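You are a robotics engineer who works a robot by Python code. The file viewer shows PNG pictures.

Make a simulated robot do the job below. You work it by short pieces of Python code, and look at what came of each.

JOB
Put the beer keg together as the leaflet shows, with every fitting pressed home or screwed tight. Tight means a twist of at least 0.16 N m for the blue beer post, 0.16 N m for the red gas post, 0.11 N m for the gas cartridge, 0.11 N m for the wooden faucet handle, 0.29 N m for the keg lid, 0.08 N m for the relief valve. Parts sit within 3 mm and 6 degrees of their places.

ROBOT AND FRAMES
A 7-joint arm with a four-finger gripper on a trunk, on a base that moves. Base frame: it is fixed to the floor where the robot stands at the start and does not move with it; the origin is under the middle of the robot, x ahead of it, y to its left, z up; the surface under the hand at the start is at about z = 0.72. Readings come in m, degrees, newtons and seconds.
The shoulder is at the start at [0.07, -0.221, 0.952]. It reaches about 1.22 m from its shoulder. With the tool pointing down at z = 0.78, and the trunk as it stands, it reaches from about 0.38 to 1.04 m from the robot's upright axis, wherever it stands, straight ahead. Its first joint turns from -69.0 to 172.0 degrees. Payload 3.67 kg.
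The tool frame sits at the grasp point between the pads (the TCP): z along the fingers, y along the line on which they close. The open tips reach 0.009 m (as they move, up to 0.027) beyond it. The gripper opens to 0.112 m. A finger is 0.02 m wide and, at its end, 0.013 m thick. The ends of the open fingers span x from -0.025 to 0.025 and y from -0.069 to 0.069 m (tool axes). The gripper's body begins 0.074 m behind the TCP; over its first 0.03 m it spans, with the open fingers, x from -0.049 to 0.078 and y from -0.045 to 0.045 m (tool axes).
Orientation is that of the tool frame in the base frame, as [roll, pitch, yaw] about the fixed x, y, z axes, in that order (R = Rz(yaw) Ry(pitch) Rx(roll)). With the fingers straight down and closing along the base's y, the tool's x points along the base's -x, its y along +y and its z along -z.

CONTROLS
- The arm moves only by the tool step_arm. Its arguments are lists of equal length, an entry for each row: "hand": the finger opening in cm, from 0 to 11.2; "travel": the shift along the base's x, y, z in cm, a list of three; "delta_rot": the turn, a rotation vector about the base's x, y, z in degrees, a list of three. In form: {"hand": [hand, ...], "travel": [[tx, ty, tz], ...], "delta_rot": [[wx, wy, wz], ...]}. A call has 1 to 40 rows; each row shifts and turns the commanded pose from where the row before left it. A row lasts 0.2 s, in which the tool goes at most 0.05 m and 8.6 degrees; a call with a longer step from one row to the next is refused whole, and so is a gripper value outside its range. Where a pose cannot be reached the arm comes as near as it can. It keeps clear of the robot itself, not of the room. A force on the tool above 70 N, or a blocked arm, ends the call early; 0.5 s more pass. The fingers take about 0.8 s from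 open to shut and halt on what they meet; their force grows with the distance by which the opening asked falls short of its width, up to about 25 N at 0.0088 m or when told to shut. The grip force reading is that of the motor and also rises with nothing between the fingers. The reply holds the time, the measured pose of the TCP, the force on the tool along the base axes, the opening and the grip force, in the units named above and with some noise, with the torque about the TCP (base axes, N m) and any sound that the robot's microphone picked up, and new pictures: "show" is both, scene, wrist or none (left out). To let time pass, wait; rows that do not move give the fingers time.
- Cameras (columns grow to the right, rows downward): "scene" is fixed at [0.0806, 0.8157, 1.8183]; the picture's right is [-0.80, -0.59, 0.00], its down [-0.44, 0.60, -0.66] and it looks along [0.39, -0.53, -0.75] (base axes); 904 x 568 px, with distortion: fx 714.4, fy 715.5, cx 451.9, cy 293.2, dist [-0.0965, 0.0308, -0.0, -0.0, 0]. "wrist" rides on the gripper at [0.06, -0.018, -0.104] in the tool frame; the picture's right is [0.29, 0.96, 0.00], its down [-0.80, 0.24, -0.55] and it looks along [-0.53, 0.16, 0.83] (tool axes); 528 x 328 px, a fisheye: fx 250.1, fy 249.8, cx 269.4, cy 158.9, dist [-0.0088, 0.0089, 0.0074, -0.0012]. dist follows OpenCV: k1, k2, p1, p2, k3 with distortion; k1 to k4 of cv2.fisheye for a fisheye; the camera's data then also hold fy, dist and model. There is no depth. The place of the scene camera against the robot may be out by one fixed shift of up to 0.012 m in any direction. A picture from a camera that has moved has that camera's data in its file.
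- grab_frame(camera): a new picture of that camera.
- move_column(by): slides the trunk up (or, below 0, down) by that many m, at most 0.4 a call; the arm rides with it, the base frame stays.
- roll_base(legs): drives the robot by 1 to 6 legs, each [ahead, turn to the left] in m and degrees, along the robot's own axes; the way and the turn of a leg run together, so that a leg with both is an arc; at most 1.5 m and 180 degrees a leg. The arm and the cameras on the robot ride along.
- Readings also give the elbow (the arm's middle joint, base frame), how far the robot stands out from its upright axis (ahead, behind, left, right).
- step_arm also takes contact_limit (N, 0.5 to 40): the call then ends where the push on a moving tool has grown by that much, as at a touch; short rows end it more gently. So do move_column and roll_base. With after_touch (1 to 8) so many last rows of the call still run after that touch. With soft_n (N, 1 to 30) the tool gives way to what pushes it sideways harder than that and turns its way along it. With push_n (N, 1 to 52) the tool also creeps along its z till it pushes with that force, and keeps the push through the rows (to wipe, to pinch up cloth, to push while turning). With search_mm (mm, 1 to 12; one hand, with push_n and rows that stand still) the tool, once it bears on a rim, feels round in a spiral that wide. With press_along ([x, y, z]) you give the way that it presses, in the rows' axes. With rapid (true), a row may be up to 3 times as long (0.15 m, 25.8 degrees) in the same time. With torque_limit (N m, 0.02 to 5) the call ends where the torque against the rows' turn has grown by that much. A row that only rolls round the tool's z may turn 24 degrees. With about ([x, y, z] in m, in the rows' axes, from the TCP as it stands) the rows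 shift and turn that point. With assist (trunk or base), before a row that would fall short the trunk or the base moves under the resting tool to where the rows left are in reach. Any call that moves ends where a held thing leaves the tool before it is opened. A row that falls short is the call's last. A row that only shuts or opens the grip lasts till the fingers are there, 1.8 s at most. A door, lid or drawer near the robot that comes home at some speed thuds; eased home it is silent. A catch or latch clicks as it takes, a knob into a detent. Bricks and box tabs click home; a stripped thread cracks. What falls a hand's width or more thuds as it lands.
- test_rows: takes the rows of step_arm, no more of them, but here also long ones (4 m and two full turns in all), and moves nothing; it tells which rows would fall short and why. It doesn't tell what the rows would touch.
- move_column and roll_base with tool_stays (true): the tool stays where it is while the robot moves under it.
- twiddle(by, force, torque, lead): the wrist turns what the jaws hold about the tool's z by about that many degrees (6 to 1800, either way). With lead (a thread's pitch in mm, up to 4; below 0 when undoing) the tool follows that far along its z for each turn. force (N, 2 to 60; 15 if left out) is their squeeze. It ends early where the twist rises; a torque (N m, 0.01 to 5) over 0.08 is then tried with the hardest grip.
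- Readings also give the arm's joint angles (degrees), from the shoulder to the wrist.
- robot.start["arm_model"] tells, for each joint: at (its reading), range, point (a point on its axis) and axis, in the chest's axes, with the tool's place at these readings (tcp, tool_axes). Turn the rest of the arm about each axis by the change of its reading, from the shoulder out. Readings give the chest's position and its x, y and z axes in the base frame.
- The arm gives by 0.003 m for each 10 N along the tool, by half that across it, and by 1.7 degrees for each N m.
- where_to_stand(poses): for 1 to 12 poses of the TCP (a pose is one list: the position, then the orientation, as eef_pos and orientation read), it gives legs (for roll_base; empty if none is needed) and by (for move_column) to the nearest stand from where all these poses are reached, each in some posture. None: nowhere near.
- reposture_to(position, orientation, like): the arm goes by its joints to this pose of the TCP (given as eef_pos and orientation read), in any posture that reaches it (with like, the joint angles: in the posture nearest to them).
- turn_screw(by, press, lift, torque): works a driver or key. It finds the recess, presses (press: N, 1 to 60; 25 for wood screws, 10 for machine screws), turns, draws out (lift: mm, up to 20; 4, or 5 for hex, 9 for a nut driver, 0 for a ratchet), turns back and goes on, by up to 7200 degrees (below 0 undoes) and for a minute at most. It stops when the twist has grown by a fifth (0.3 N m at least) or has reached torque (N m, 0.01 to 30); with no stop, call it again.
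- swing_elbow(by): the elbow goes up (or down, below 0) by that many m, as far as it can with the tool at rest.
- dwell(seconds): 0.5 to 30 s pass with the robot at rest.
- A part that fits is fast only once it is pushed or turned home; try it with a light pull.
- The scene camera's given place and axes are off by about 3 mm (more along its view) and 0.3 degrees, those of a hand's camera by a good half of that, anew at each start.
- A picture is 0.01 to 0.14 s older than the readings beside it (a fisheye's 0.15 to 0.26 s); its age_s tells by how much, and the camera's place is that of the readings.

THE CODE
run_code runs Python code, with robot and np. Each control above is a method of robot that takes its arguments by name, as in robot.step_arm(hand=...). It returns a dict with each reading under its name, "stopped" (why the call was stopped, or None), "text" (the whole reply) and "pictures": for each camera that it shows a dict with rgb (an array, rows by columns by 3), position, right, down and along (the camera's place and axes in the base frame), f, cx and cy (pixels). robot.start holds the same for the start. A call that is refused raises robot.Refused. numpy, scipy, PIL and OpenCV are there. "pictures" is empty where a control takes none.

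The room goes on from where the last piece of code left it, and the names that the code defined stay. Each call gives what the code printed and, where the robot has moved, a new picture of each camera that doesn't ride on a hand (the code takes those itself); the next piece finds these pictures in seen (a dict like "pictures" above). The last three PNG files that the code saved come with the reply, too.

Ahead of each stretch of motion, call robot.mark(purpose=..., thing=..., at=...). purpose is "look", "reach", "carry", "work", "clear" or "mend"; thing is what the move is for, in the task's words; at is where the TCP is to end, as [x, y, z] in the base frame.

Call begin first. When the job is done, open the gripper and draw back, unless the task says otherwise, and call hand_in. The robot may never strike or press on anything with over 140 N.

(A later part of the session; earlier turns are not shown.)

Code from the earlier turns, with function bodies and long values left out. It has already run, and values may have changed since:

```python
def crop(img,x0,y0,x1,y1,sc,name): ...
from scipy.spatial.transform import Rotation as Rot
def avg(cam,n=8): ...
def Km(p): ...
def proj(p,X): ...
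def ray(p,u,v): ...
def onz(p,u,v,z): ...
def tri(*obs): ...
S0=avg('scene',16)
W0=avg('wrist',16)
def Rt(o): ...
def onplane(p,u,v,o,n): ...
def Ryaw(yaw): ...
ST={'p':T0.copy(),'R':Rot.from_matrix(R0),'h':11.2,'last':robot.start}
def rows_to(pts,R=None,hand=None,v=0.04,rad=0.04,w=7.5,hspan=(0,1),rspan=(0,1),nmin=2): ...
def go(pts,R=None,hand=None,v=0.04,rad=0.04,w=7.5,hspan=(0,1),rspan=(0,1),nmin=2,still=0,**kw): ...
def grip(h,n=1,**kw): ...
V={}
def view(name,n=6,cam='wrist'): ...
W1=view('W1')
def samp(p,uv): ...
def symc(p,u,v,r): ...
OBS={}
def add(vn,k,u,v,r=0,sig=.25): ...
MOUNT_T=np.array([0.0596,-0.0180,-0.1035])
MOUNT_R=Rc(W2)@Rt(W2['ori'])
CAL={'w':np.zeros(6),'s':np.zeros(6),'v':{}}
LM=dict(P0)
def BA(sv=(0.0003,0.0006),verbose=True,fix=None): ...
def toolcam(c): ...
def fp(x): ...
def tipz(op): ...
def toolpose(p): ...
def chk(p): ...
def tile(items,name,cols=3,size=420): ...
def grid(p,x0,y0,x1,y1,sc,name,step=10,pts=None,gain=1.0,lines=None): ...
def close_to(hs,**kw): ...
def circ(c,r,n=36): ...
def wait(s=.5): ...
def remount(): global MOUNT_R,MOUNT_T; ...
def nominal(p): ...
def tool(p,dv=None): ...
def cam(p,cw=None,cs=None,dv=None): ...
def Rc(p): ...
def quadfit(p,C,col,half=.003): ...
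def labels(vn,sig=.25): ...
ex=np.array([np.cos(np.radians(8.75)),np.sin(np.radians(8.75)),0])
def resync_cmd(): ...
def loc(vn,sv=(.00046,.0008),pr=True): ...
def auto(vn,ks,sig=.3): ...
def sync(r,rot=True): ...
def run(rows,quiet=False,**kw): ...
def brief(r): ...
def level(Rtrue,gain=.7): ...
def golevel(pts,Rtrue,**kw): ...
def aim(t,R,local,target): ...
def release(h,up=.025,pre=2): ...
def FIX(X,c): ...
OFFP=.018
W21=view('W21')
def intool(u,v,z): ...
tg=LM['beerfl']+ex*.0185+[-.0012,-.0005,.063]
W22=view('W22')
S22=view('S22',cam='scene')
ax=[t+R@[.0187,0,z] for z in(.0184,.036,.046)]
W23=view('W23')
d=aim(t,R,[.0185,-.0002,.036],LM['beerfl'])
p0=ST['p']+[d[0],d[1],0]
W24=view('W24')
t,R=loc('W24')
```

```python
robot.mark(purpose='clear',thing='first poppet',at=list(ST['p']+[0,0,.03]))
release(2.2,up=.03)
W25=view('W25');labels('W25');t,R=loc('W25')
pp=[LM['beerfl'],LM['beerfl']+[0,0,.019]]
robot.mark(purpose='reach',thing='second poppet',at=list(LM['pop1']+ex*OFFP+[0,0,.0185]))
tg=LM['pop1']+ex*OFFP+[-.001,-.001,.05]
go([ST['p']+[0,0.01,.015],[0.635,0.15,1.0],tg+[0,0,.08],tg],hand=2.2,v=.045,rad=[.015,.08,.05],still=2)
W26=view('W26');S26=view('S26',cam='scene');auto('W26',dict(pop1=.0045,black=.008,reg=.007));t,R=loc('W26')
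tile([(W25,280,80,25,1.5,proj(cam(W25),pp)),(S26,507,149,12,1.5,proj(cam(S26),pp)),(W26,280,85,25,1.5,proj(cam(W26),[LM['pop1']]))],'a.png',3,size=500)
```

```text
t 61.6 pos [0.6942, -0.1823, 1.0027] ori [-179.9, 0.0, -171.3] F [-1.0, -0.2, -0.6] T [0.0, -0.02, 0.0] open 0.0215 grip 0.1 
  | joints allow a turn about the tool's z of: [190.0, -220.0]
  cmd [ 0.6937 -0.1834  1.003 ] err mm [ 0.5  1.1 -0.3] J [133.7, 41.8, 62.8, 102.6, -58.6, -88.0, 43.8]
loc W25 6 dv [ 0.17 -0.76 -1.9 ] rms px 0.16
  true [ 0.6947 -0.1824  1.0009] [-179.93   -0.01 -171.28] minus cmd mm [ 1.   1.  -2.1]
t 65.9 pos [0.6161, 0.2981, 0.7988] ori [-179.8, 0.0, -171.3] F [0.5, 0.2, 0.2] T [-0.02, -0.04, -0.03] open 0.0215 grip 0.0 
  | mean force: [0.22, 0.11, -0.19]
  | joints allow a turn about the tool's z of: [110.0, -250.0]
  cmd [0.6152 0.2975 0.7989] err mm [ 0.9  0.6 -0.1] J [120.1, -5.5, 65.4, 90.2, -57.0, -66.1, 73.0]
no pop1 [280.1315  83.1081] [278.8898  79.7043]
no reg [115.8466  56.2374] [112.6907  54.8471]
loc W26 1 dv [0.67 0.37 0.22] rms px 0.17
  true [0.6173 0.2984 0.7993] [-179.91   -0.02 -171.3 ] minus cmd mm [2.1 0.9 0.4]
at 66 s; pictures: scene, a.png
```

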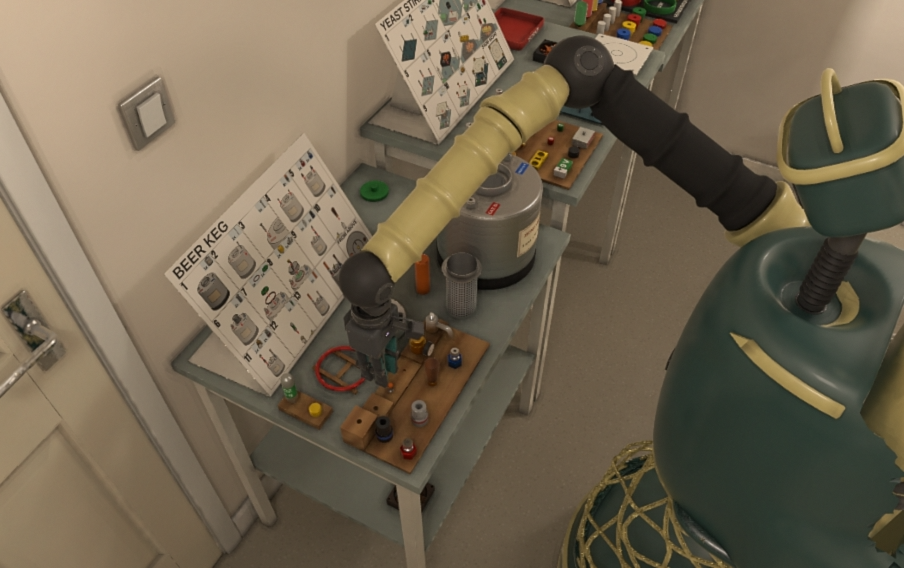

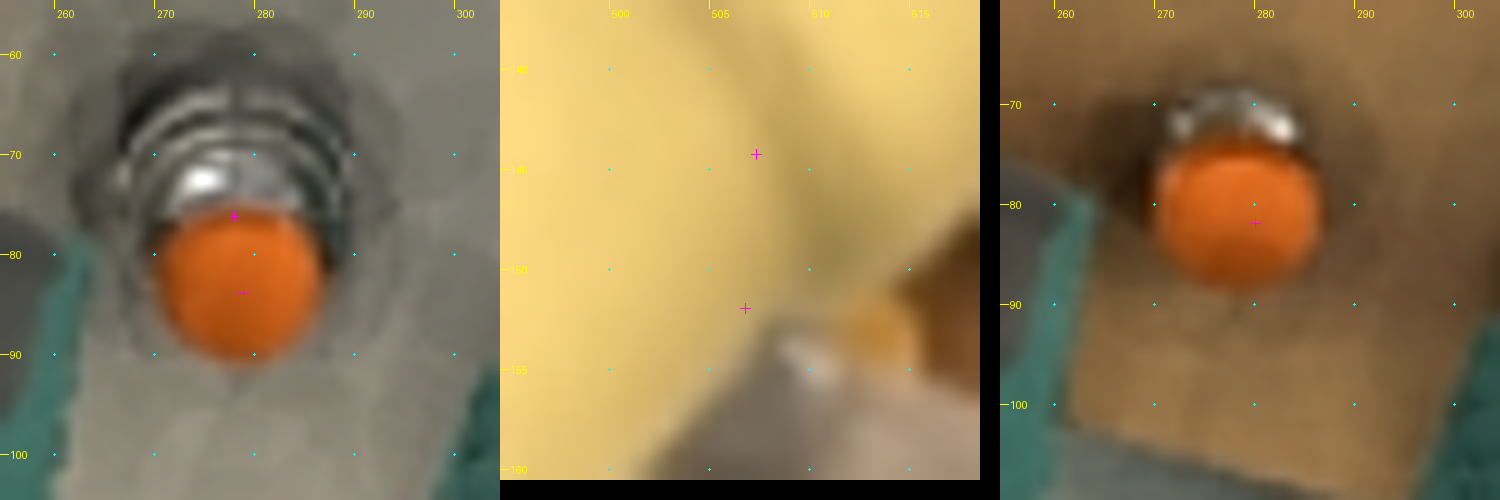

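```python
add('W26','pop1',278.4,81.8,sig=.2);t,R=loc('W26')
X=onz(cam(W26),278.4,81.8,LM['pop1'][2]);print(X,LM['pop1'])
d=aim(t,R,[OFFP,-.0002,.0185],X);go(ST['p']+d,hand=1.9,v=.015)
r=close_to([1.4,1.0,0.6])
W27=view('W27')
tile([(W27,280,95,25,1.7,None),(W21,280,95,25,1.7,None)],'a.png',2,size=700)
```

```text
loc W26 2 dv [ 0.47  1.26 -0.45] rms px 0.28
  true [0.6171 0.2993 0.7987] [-179.91   -0.01 -171.3 ] minus cmd mm [ 1.9  1.8 -0.3]
[0.5985 0.2955 0.7489] [0.5984 0.2957 0.7489]
t 67.1 pos [0.6168, 0.2966, 0.7683] ori [-179.9, -0.1, -171.3] F [0.1, -0.5, -0.6] T [0.01, 0.01, -0.02] open 0.0185 grip 0.1 
  | joints allow a turn about the tool's z of: [110.0, -250.0]
  cmd [0.6144 0.2967 0.7677] err mm [ 2.4 -0.1  0.6] J [118.5, -6.1, 63.8, 90.8, -58.4, -64.0, 73.8]
t 68.1 pos [0.6164, 0.2961, 0.7685] ori [179.9, -0.3, -171.2] F [1.1, 0.1, 1.0] T [0.0, -0.02, 0.02] open 0.0111 grip 11.8 
  | mean force: [0.28, 0.18, 0.16]
  | joints allow a turn about the tool's z of: [110.0, -250.0]
  cmd [0.6144 0.2967 0.7677] err mm [ 2.  -0.6  0.8] J [118.6, -6.0, 63.7, 90.9, -58.3, -63.9, 73.8]
at 68 s; pictures: scene, a.png
```

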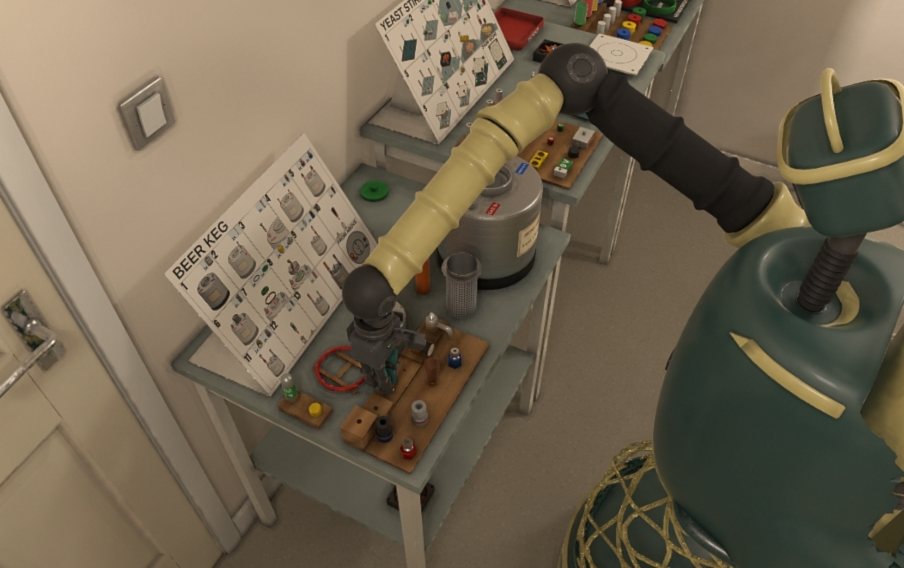

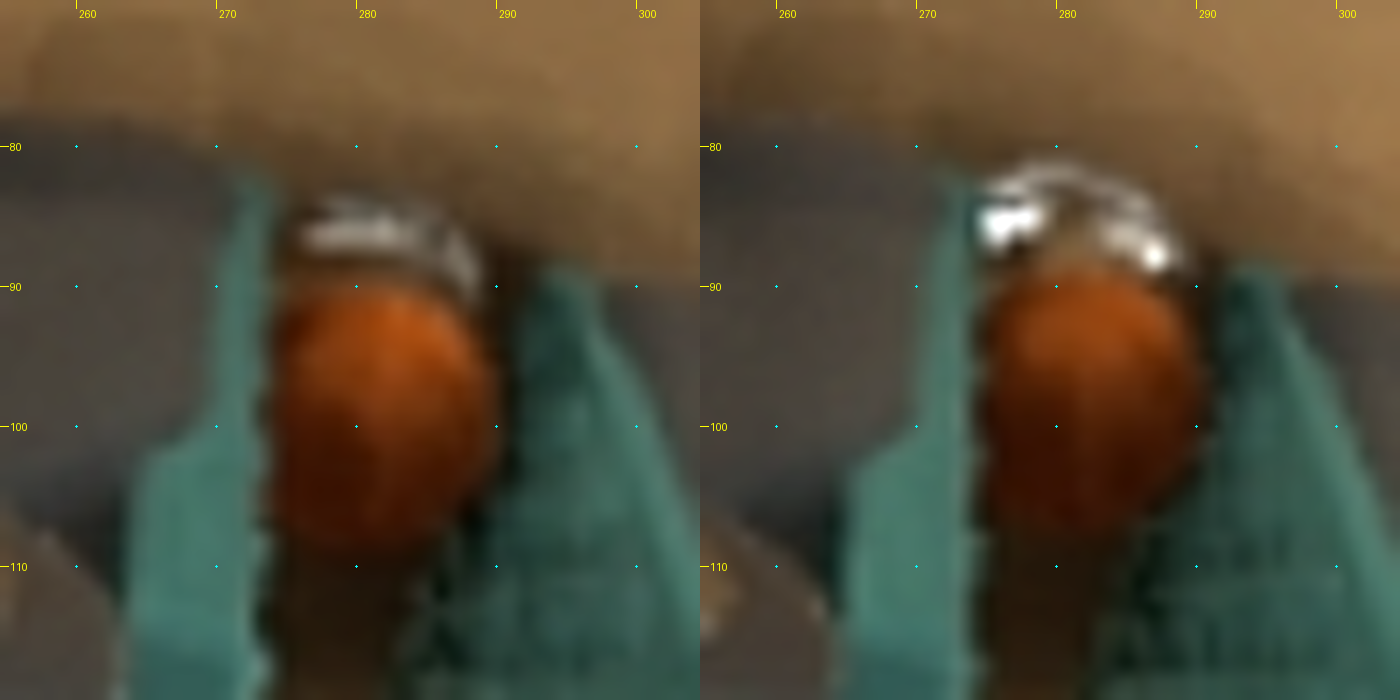

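```python
robot.mark(purpose='carry',thing='second poppet',at=list(LM['gasfl']+ex*OFFP+[0,0,.038]))
p0=ST['p'].copy();tg=LM['gasfl']+ex*.0178+[-.001,-.0007,.06]
go([p0+[0,0,.08],[0.645,0.15,1.005],tg+[0,0,.012],tg],v=.045,rad=[.04,.08,.015],still=2)
W28=view('W28');S28=view('S28',cam='scene');labels('W28');t,R=loc('W28')
ax=[t+R@[.0178,0,z] for z in(.019,.037,.045)]
tile([(W28,280,90,25,1.5,proj(cam(W28),ax+[LM['gasfl']])),(S28,470,192,15,1.5,proj(cam(S28),ax+[LM['gasfl']]))],'a.png',2,size=720)
```

```text
t 71.3 pos [0.6693, -0.0198, 0.9937] ori [179.9, -0.3, -171.2] F [0.0, 0.2, -0.1] T [-0.02, -0.02, 0.01] open 0.0102 grip 11.2 
  | mean force: [0.19, 0.29, -0.04]
  | joints allow a turn about the tool's z of: [170.0, -240.0]
  cmd [ 0.6681 -0.0212  0.9944] err mm [ 1.2  1.4 -0.7] J [131.8, 28.1, 66.7, 102.2, -54.6, -82.5, 55.3]
loc W28 4 dv [ 0.32 -0.26 -0.11] rms px 0.09
  true [ 0.6697 -0.02    0.9938] [ 179.93   -0.19 -171.25] minus cmd mm [ 1.6  1.2 -0.6]
at 71 s; pictures: scene, a.png
```

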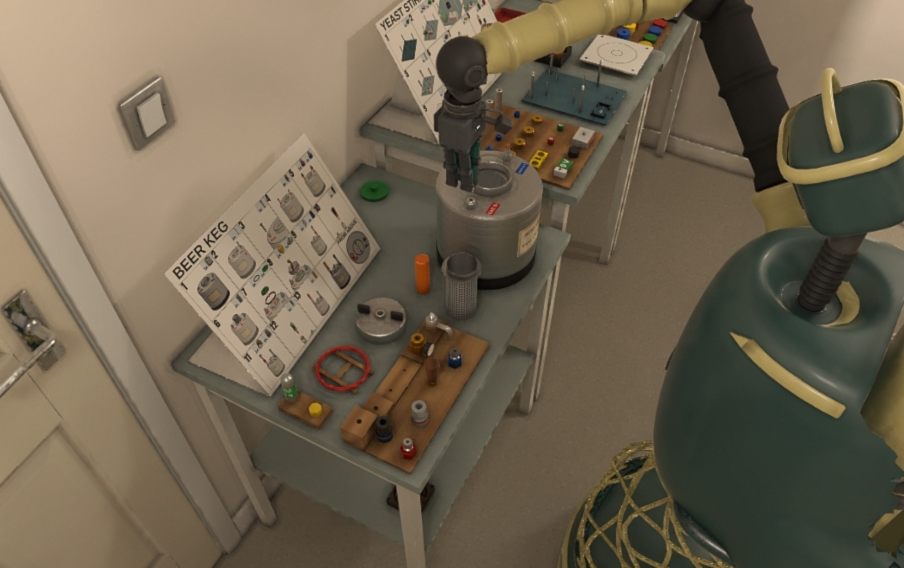

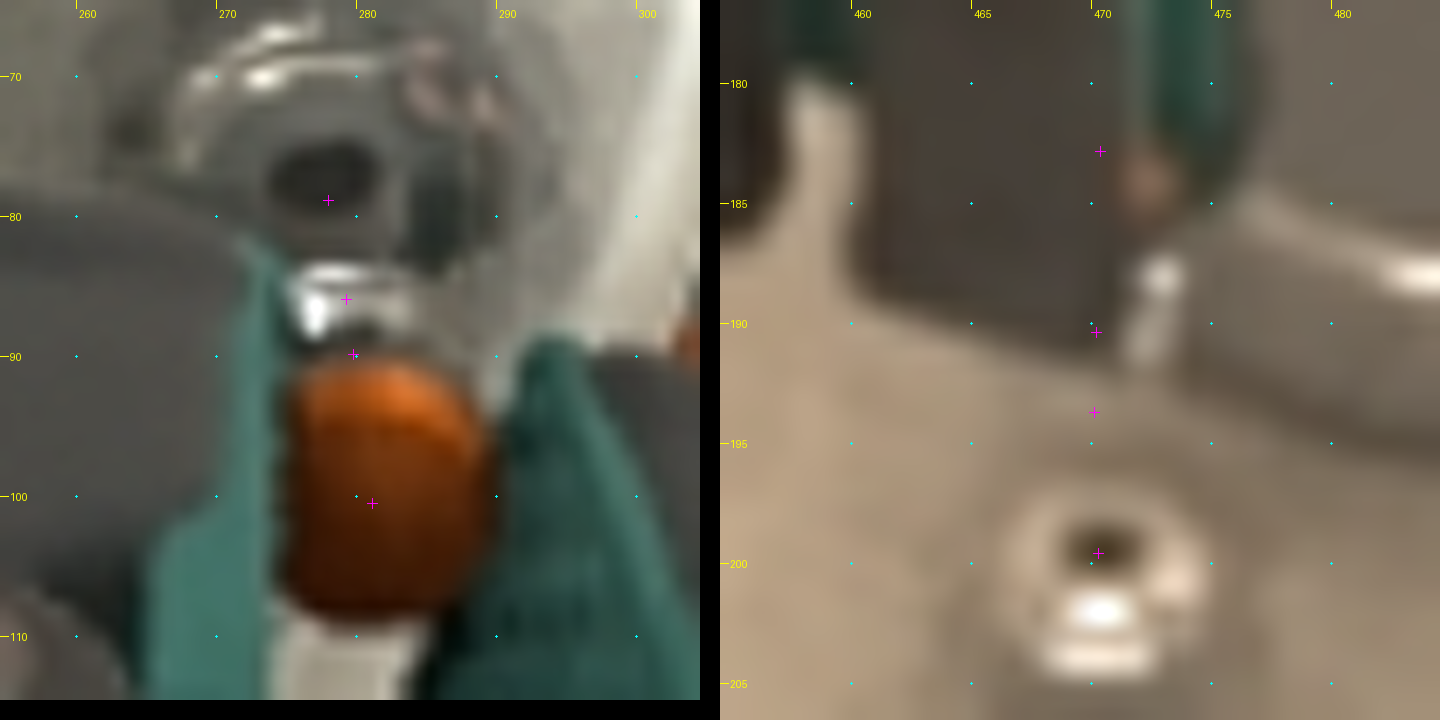

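```python
def seat(local,target,name,pre=.010,over=.003,lim=2.5,v=.0015,t0=None):
    t,R=t0
    d=aim(t,R,local,np.array(target)+[0,0,pre]);go(ST['p']+d,v=.008,still=1,quiet=True)
    p=view(name);labels(name);t,R=loc(name)
    d=aim(t,R,local,target);print('offset mm',d*1e3);p0=ST['p']+[d[0],d[1],0]
    r=go([p0+[0,0,-.0005],p0+[0,0,d[2]-over]],v=v,rad=.0005,contact_limit=lim)
    p=view(name+'b');labels(name+'b');t,R=loc(name+'b');print('target in tool mm',R.T@(np.array(target)-t)*1e3)
    return t,R
t,R=seat([.0173,-.0002,.0375],LM['gasfl'],'W29',t0=(t,R))
tile([(V['W29b'],280,90,25,1.7,proj(cam(V['W29b']),[LM['gasfl']]))],'a.png',1,size=720)
```

```text
loc W29 4 dv [ 0.1  -0.09  1.06] rms px 0.38
  true [ 0.669  -0.0208  0.9826] [ 179.95   -0.28 -171.32] minus cmd mm [1.8 0.8 0.2]
offset mm [ -0.1752   0.3724 -10.7651]
t 74.9 pos [0.6677, -0.0209, 0.9703] ori [179.9, -0.3, -171.2] F [-0.3, 0.5, 0.6] T [0.02, 0.0, -0.04] open 0.0102 grip 11.5 STOP
  | joints allow a turn about the tool's z of: [170.0, -240.0]
  | stopped in row 12: the force on the tool changed by as much as was asked; the commanded pose now lies on the row's line, as far along as the tool got
  cmd [ 0.667  -0.0212  0.9703] err mm [ 0.7  0.3 -0. ] J [131.2, 28.2, 65.3, 103.6, -55.5, -80.5, 55.8]
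loc W29b 4 dv [ 0.58 -0.13  0.03] rms px 0.1
  true [ 0.6687 -0.0207  0.9708] [ 179.93   -0.23 -171.26] minus cmd mm [1.7 0.5 0.5]
target in tool mm [17.2265  0.1142 36.5113]
at 75 s; pictures: scene, a.png
```

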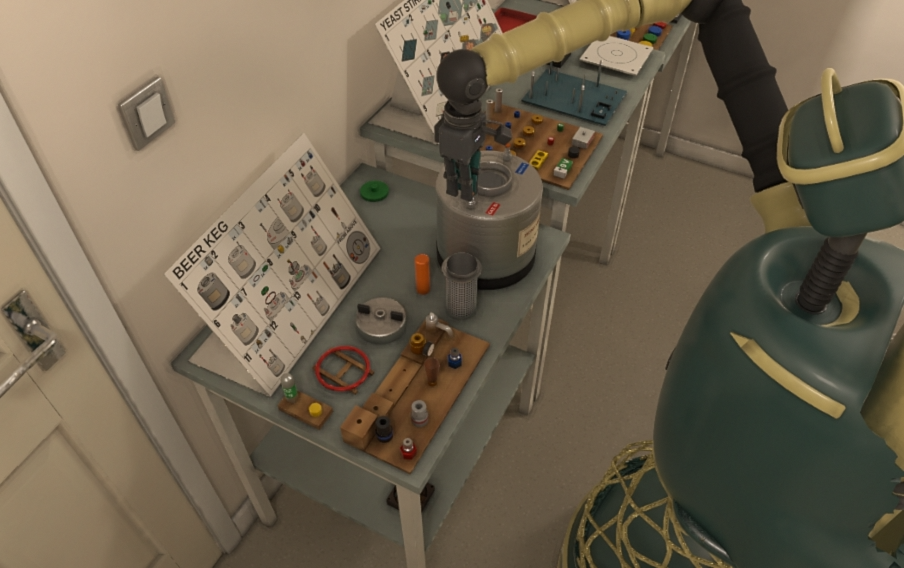

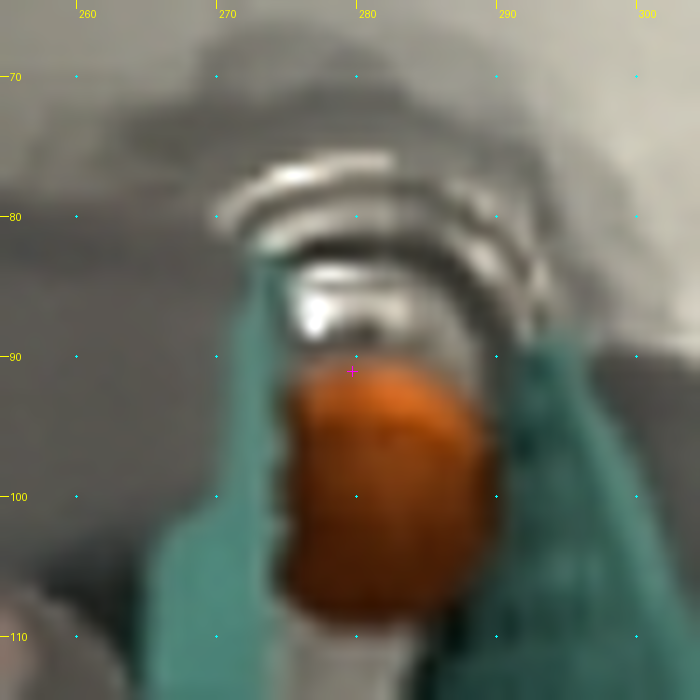

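```python
robot.mark(purpose='clear',thing='second poppet',at=list(ST['p']+[0,0,.03]))
release(2.2,up=.03)
W30=view('W30');labels('W30');t,R=loc('W30')
pp=[LM['gasfl'],LM['gasfl']+[0,0,.019]]
tg=LM['red']+[-.001,-.001,.06]
rows=rows_to([ST['p']+[-.005,0.01,.015],[0.56,0.22,0.99],tg+[0,0,.07],tg],R=[0,0,150],hand=4.0,v=.045,rad=[.015,.08,.05],w=8.4,rspan=(0.03,.95))
print(len(rows['hand']),robot.test_rows(**rows)['text'])
tile([(W30,280,80,25,1.5,proj(cam(W30),pp)),(W1,381,19,14,1.5,None),(S0,408,450,14,1.5,None),(S0,454,358,14,1.5,None)],'a.png',2,size=500)
```

```text
t 76.3 pos [0.6697, -0.0199, 1.001] ori [179.8, -0.3, -171.2] F [-0.5, 0.1, 0.0] T [0.04, -0.02, 0.0] open 0.0221 grip 0.1 
  | joints allow a turn about the tool's z of: [170.0, -240.0]
  cmd [ 0.667  -0.0212  1.0009] err mm [2.7 1.3 0.1] J [133.0, 27.7, 65.8, 101.7, -53.3, -82.4, 54.5]
loc W30 4 dv [-1.56 -0.1  -0.61] rms px 0.31
  true [ 0.668  -0.0202  1.0007] [ 179.81   -0.32 -171.31] minus cmd mm [ 1.   1.  -0.2]
22 every row is in reach
at 76 s; pictures: scene, a.png
```

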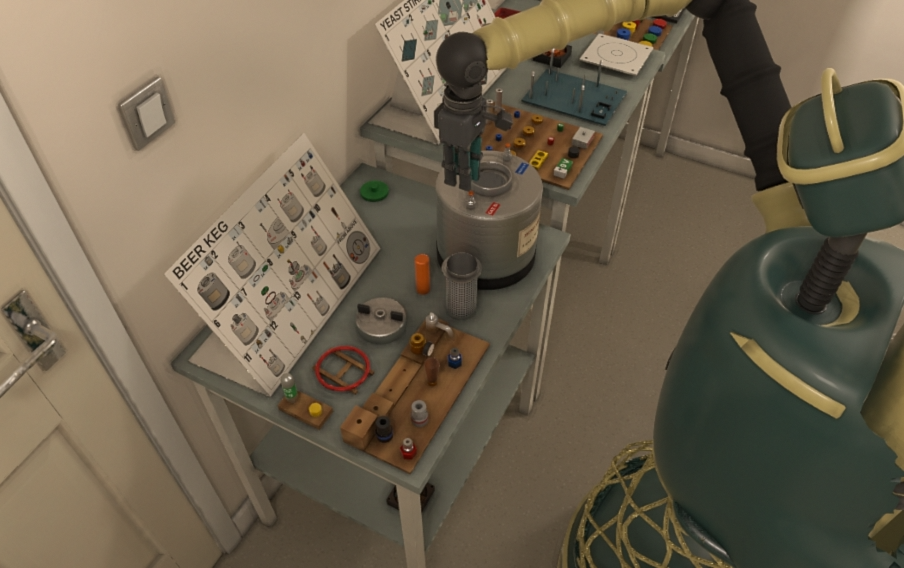

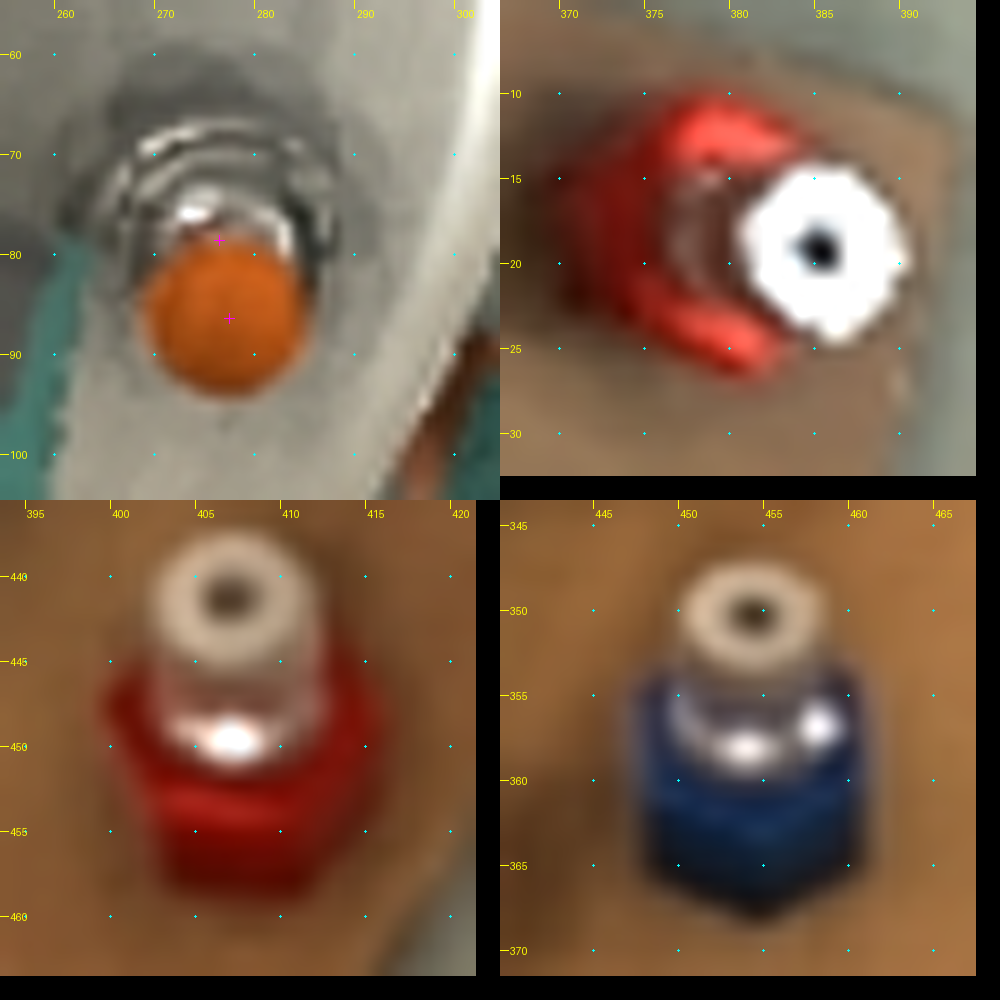

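```python
for k,cs in [('red',[(399.4,447.2),(416.2,448.6),(403,453),(411.4,454.2)]),('blue',[(447.3,355),(461.2,354.5),(447.8,360.3),(455,362.8),(461,360)])]:
    X=np.array([onz(cam(S0),*c,0.744) for c in cs])-LM[k];print(k,np.round(np.degrees(np.arctan2(X[:,1],X[:,0]))%60,1),np.round(np.hypot(X[:,0],X[:,1])*1e3,1))
X=np.array([onz(cam(W1),*c,0.744) for c in [(379,10.2),(381.3,26.8)]]);dd=X[1]-X[0];print(np.degrees(np.arctan2(dd[1],dd[0]))%60,np.linalg.norm(dd))
```

```text
red [33.5 29.1 30.9 35.2] [13.9 14.8 12.7 14.3]
blue [16.2  1.8  7.3 11.1  7.9] [14.1 14.1 14.3 13.1 13.9]
30.486030832012744 0.02812486205557938
at 76 s; pictures: none, as the robot has not moved
```

```python
robot.mark(purpose='reach',thing='red gas post',at=list(LM['red']+[0,0,-.004]))
tg=LM['red']+[-.001,-.001,.05]
rows=rows_to([ST['p']+[-.005,0.01,.015],[0.56,0.22,0.99],tg+[0,0,.07],tg],R=[0,0,172.25],hand=4.0,v=.045,rad=[.015,.08,.05],w=8.4,rspan=(0.02,.97))
for i in range(2): rows['hand'].append(4.0);rows['travel'].append([0,0,0]);rows['delta_rot'].append([0,0,0])
run(rows)
W31=view('W31');auto('W31',dict(red=.005,grey=.008,black=.008,blue=.005));t,R=loc('W31')
grid(W31,0,0,528,328,2.8,'a.png',step=20,gain=1.4,pts=proj(cam(W31),[LM[k] for k in('red','grey','black','blue')]))
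```

```text
t 81.6 pos [0.494, 0.3749, 0.8144] ori [-179.9, 0.1, 1.0] F [-0.3, -0.1, 0.5] T [0.02, -0.02, 0.01] open 0.0393 grip 0.1 
  | mean force: [0.15, 0.21, -0.04]
  | joints allow a turn about the tool's z of: [240.0, -90.0]
  cmd [0.4929 0.374  0.815 ] err mm [ 1.1  0.9 -0.6] J [105.5, -9.5, 86.7, 93.8, -75.0, -83.2, -79.1]
no red [270.9193 109.5752] [270.1911 111.9707]
no grey [372.2619 109.0376] [372.6716 111.814 ]
no black [304.06   32.375] [304.1744  35.3977]
loc W31 1 dv [ 1.25  0.15 -0.3 ] rms px 0.35
  true [0.496  0.3755 0.8145] [-179.94    0.08    1.03] minus cmd mm [ 3.1  1.5 -0.5]
at 82 s; pictures: scene, a.png
```

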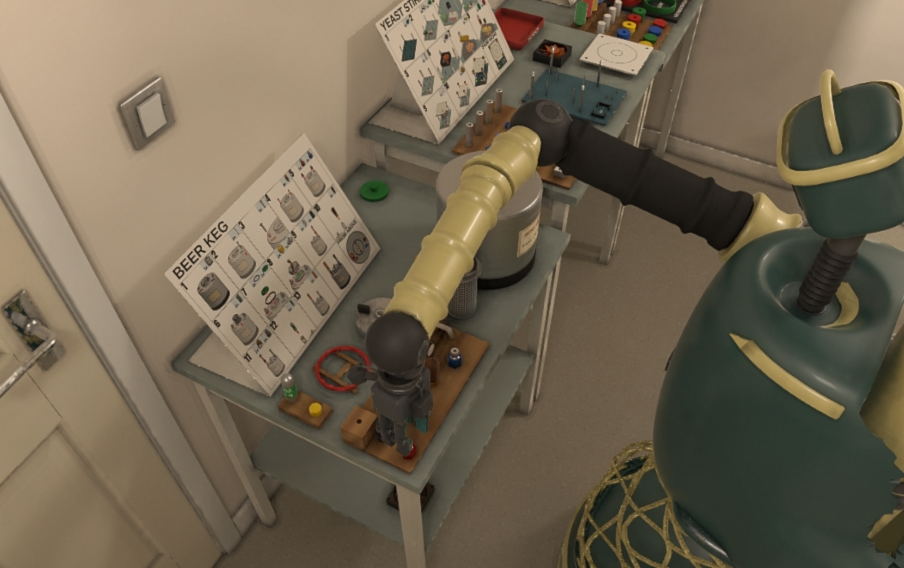

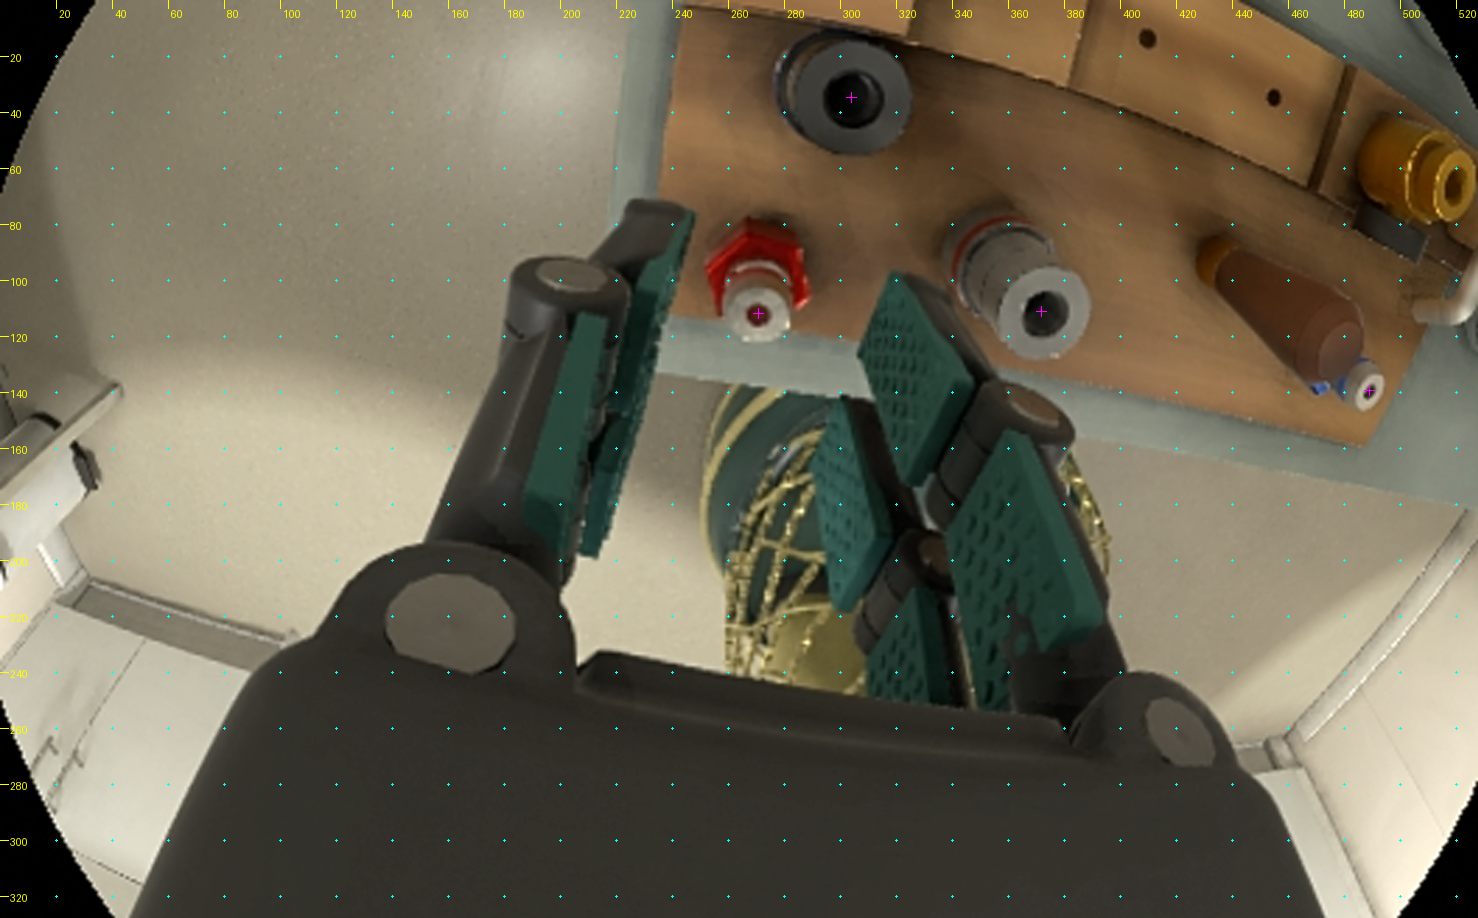

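```python
add('W31','red',270.4,112.0,r=7);add('W31','grey',372.9,111.8,r=13);add('W31','black',304.3,35.3,r=15);add('W31','reg',518.5,66.5,sig=1.0)
add('W14','black',355.5,86.8,r=16);add('W13','black',332.8,66.8,r=13)
BA(fix=FIX,sv=(.0005,.0008),verbose=False)
for k in('red','blue','black','grey','gas','beer','gasfl','beerfl','reg'): print(k,LM[k],{vn:tuple(np.round(proj(cam(V[vn]),LM[k])[0]-o[:2],1).tolist()) for (vn,kk),o in OBS.items() if kk==k})
t,R=loc('W31');print(ST['last']['elbow'])
print('groove-held flange/pop check',intool(281,99.6,.0184),intool(269.4,60.6,.214))
def hexa(c,Rr,a0,z): a=np.radians(a0+60*np.arange(6));return np.c_[c[0]+Rr*np.cos(a),c[1]+Rr*np.sin(a),z+0*a]
q=cam(W31)
grid(W31,240,65,305,135,12,'a.png',step=5,gain=1.5,pts=np.r_[proj(q,hexa(LM['red'],.014,31,.744)),proj(q,hexa(LM['red'],.014,31,.726)),proj(q,LM['red'])])
```

```text
cost 114.9 n 233 w mm [ 0.6905 -0.6473 -0.1478] deg [ 0.1142 -0.0705  0.016 ] sd [0.2856 0.248  0.8284]
s mm [-3.553  -0.2091 -0.4307] deg [ 0.1155 -0.0767  0.0516]
red [0.4931 0.3749 0.7654] {'S0': (-0.2, 0.2), 'W0': (-0.0, 0.1), 'W1': (0.1, -0.1), 'W31': (0.1, 0.0)}
blue [0.5416 0.1746 0.7654] {'S0': (0.0, 0.0), 'W0': (-0.0, -0.0), 'W12': (0.4, -0.2), 'W31': (0.1, -0.1)}
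black [0.548  0.3724 0.7716] {'S0': (-0.0, -0.1), 'W0': (0.1, 0.1), 'W1': (-0.1, -0.3), 'W2': (-0.1, 0.1), 'W13': (0.0, -0.0), 'W14': (0.1, -0.1), 'W26': (-0.2, 0.1), 'W31': (-0.0, 0.0)}
grey [0.5186 0.3114 0.7716] {'S0': (0.1, -0.4), 'W0': (0.0, 0.1), 'W1': (-0.0, -0.1), 'W31': (-0.1, -0.0)}
gas [ 0.6506 -0.0231  0.9317] {'S0': (0.0, 0.1), 'W0': (0.1, -0.1), 'W1': (-0.1, 0.1), 'W6': (0.4, 0.3), 'W5': (-0.1, 0.2), 'W12': (-0.7, -0.4)}
beer [ 0.6756 -0.1853  0.9317] {'S0': (-0.1, -0.0), 'W0': (-0.2, 0.5), 'W6': (0.1, 0.1), 'W5': (-0.2, -0.3), 'W7': (0.3, -0.3), 'W8': (-0.1, -0.3)}
gasfl [ 0.6509 -0.0232  0.9347] {'W18': (0.0, -0.0)}
beerfl [ 0.676  -0.1853  0.9346] {'W12': (0.0, -0.1)}
reg [0.6137 0.1947 0.7698] {'S0': (-0.0, -0.2), 'W0': (0.0, -0.0), 'W1': (-0.3, 0.3), 'W2': (-0.1, -0.1), 'W5': (0.2, 0.2), 'W12': (-0.1, 0.2), 'W19': (-0.0, -0.1), 'W20': (0.1, -0.1), 'W21': (0.1, 0.0), 'W31': (0.9, -0.7)}
loc W31 5 dv [ 0.25 -0.03 -0.11] rms px 0.36
  true [0.495  0.3753 0.8147] [-179.95    0.08    1.02] minus cmd mm [ 2.1  1.3 -0.3]
[0.5583, -0.0989, 1.0826]
groove-held flange/pop check [ 0.019  -0.0002  0.0184] [ 0.     -0.0006  0.214 ]
at 82 s; pictures: a.png
```

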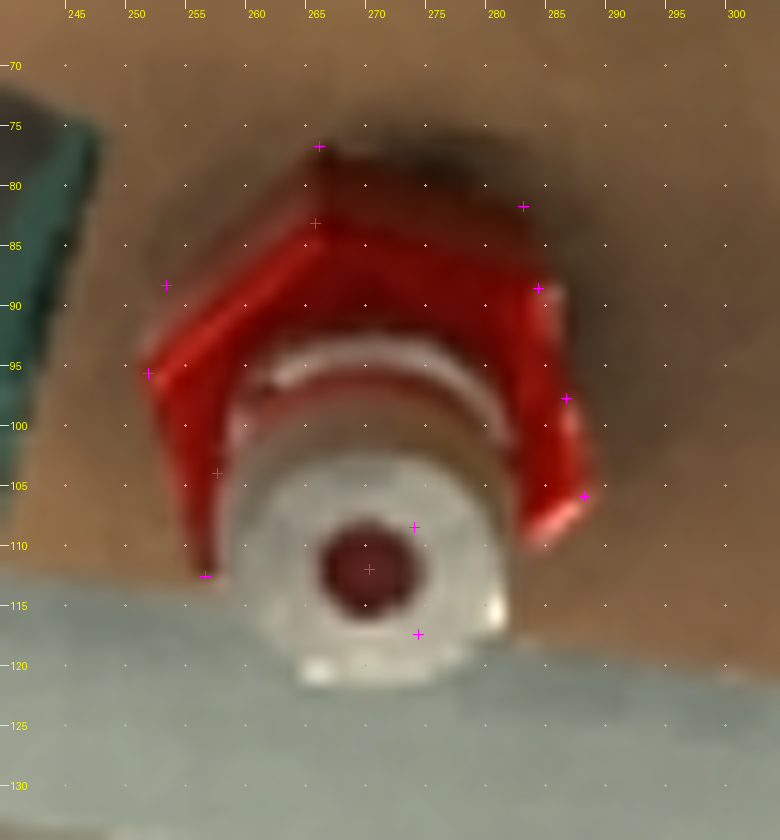

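```python
r=robot.move_column(by=0.2,tool_stays=True);ST['last']=r;brief(r);print(r['elbow'],r['joint angles'],r['chest position'])
W32=view('W32');auto('W32',dict(red=.005,grey=.008,black=.008,blue=.005));t,R=loc('W32')
```

```text
t 85.2 pos [0.4938, 0.3741, 0.814] ori [-179.9, 0.1, 0.9] F [-0.1, 0.5, 0.2] T [0.01, 0.01, 0.01] open 0.0394 grip 0.1 
[0.572, -0.0775, 1.1736] [94.2, -12.0, 73.8, 93.2, -86.6, -72.7, -77.0] [0.0001, 0.0, 1.1491]
loc W32 4 dv [ 0.68  0.1  -0.15] rms px 0.12
  true [0.4952 0.375  0.8145] [-179.9     0.12    0.93] minus cmd mm [ 2.3  0.9 -0.6]
at 85 s; pictures: scene
```

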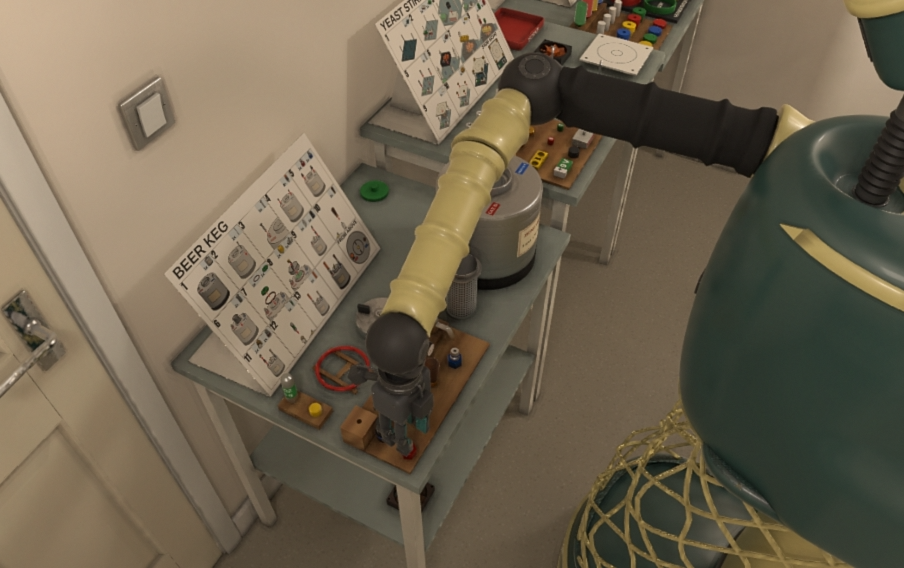

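```python
d=aim(t,R,[0,0,-.0064],LM['red']);golevel(ST['p']+d,R,hand=3.6,v=.02)
r=close_to([2.8,2.2,1.4])
W33=view('W33');auto('W33',dict(grey=.008,black=.008));t,R=loc('W33');print('post top in tool',R.T@(LM['red']-t)*1e3)
grid(W33,220,70,340,190,7,'a.png',gain=1.6,pts=proj(cam(W33),[LM['red'],t+R@[0,0,-.0064]]))
```

```text
t 86.8 pos [0.491, 0.3761, 0.7591] ori [-179.9, -0.1, 0.9] F [0.1, -0.6, -0.3] T [-0.01, 0.01, -0.04] open 0.0365 grip 0.1 
  | joints allow a turn about the tool's z of: [250.0, -90.0]
  cmd [0.4908 0.3739 0.7596] err mm [ 0.2  2.2 -0.5] J [92.1, -13.0, 70.2, 92.1, -88.7, -69.6, -76.5]
t 87.7 pos [0.4914, 0.3761, 0.759] ori [-179.9, -0.1, 0.9] F [0.0, -0.4, 0.1] T [0.01, -0.03, -0.01] open 0.023 grip 22.9 
  | mean force: [-0.14, 0.34, -0.12]
  | joints allow a turn about the tool's z of: [250.0, -90.0]
  cmd [0.4908 0.3739 0.7596] err mm [ 0.6  2.2 -0.6] J [92.1, -13.1, 70.2, 92.0, -88.7, -69.5, -76.6]
loc W33 2 dv [ 0.46 -0.51  0.66] rms px 0.17
  true [0.4927 0.3754 0.7599] [-179.84   -0.04    0.98] minus cmd mm [1.8 1.4 0.3]
post top in tool [ 0.4767  0.5051 -5.5739]
at 88 s; pictures: scene, a.png
```

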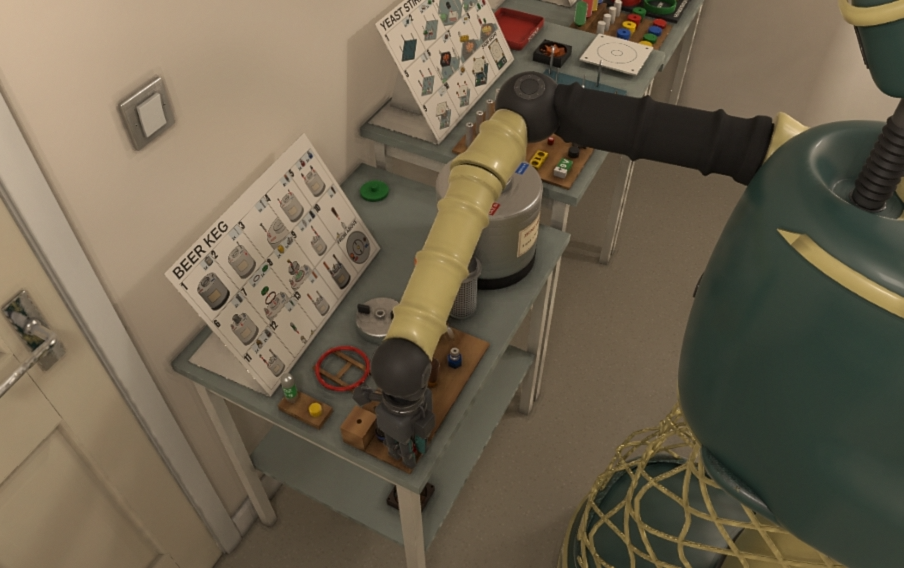

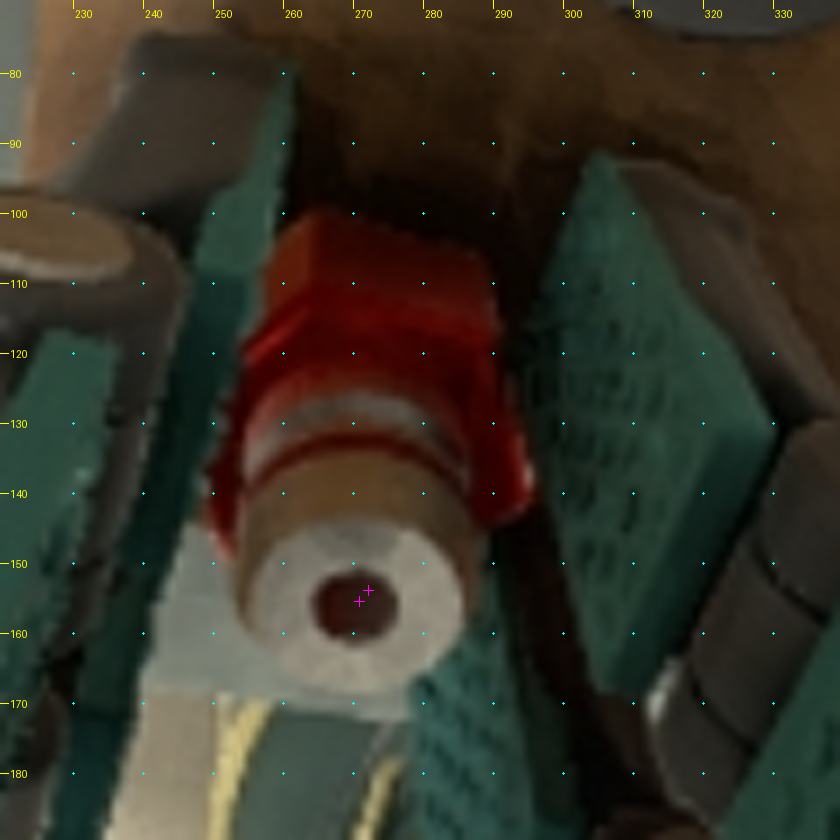

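```python
LM['gaspop']=LM['gasfl']+[0,0,.019];LM['beerpop']=LM['beerfl']+[0,0,.019]
robot.mark(purpose='carry',thing='red gas post',at=list(LM['gas']+[0,0,.033]))
p0=ST['p'].copy();tg=LM['gas']*[1,1,0]+[-.0015,-.001,1.05]
go([p0+[0,0,.10],[0.60,0.16,1.05],tg],v=.045,rad=[.05,.08],still=2)
W34=view('W34');S34=view('S34',cam='scene');print(labels('W34'));t,R=loc('W34');print(ST['last']['elbow'])
q=cam(W34)
grid(W34,0,0,528,328,2.8,'a.png',step=20,gain=1.3,pts=proj(q,[LM[k] for k in('gaspop','beerpop','B0','B1','B2','B3','G0','G1','G2','G3','lidhole','sleeve')]))
tile([(W34,272,95,25,1.5,proj(q,[LM['gaspop'],LM['gas']]))],'b.png',1,size=700)
```

```text
t 91.7 pos [0.6508, -0.0242, 1.0489] ori [-179.9, -0.1, 0.9] F [0.2, 0.1, -0.3] T [-0.02, 0.0, 0.02] open 0.023 grip 22.9 
  | mean force: [0.36, -0.12, -0.42]
  | joints allow a turn about the tool's z of: [340.0, -70.0]
  cmd [ 0.6491 -0.0241  1.05  ] err mm [ 1.7 -0.1 -1.1] J [108.4, 33.9, 82.1, 111.5, -75.0, -86.7, -104.9]
4
loc W34 4 dv [ 0.11 -0.37  0.28] rms px 0.1
  true [ 0.6509 -0.0243  1.0494] [-179.92   -0.06    0.96] minus cmd mm [ 1.7 -0.2 -0.6]
[0.4998, -0.4844, 1.292]
at 92 s; pictures: scene, a.png, b.png
```

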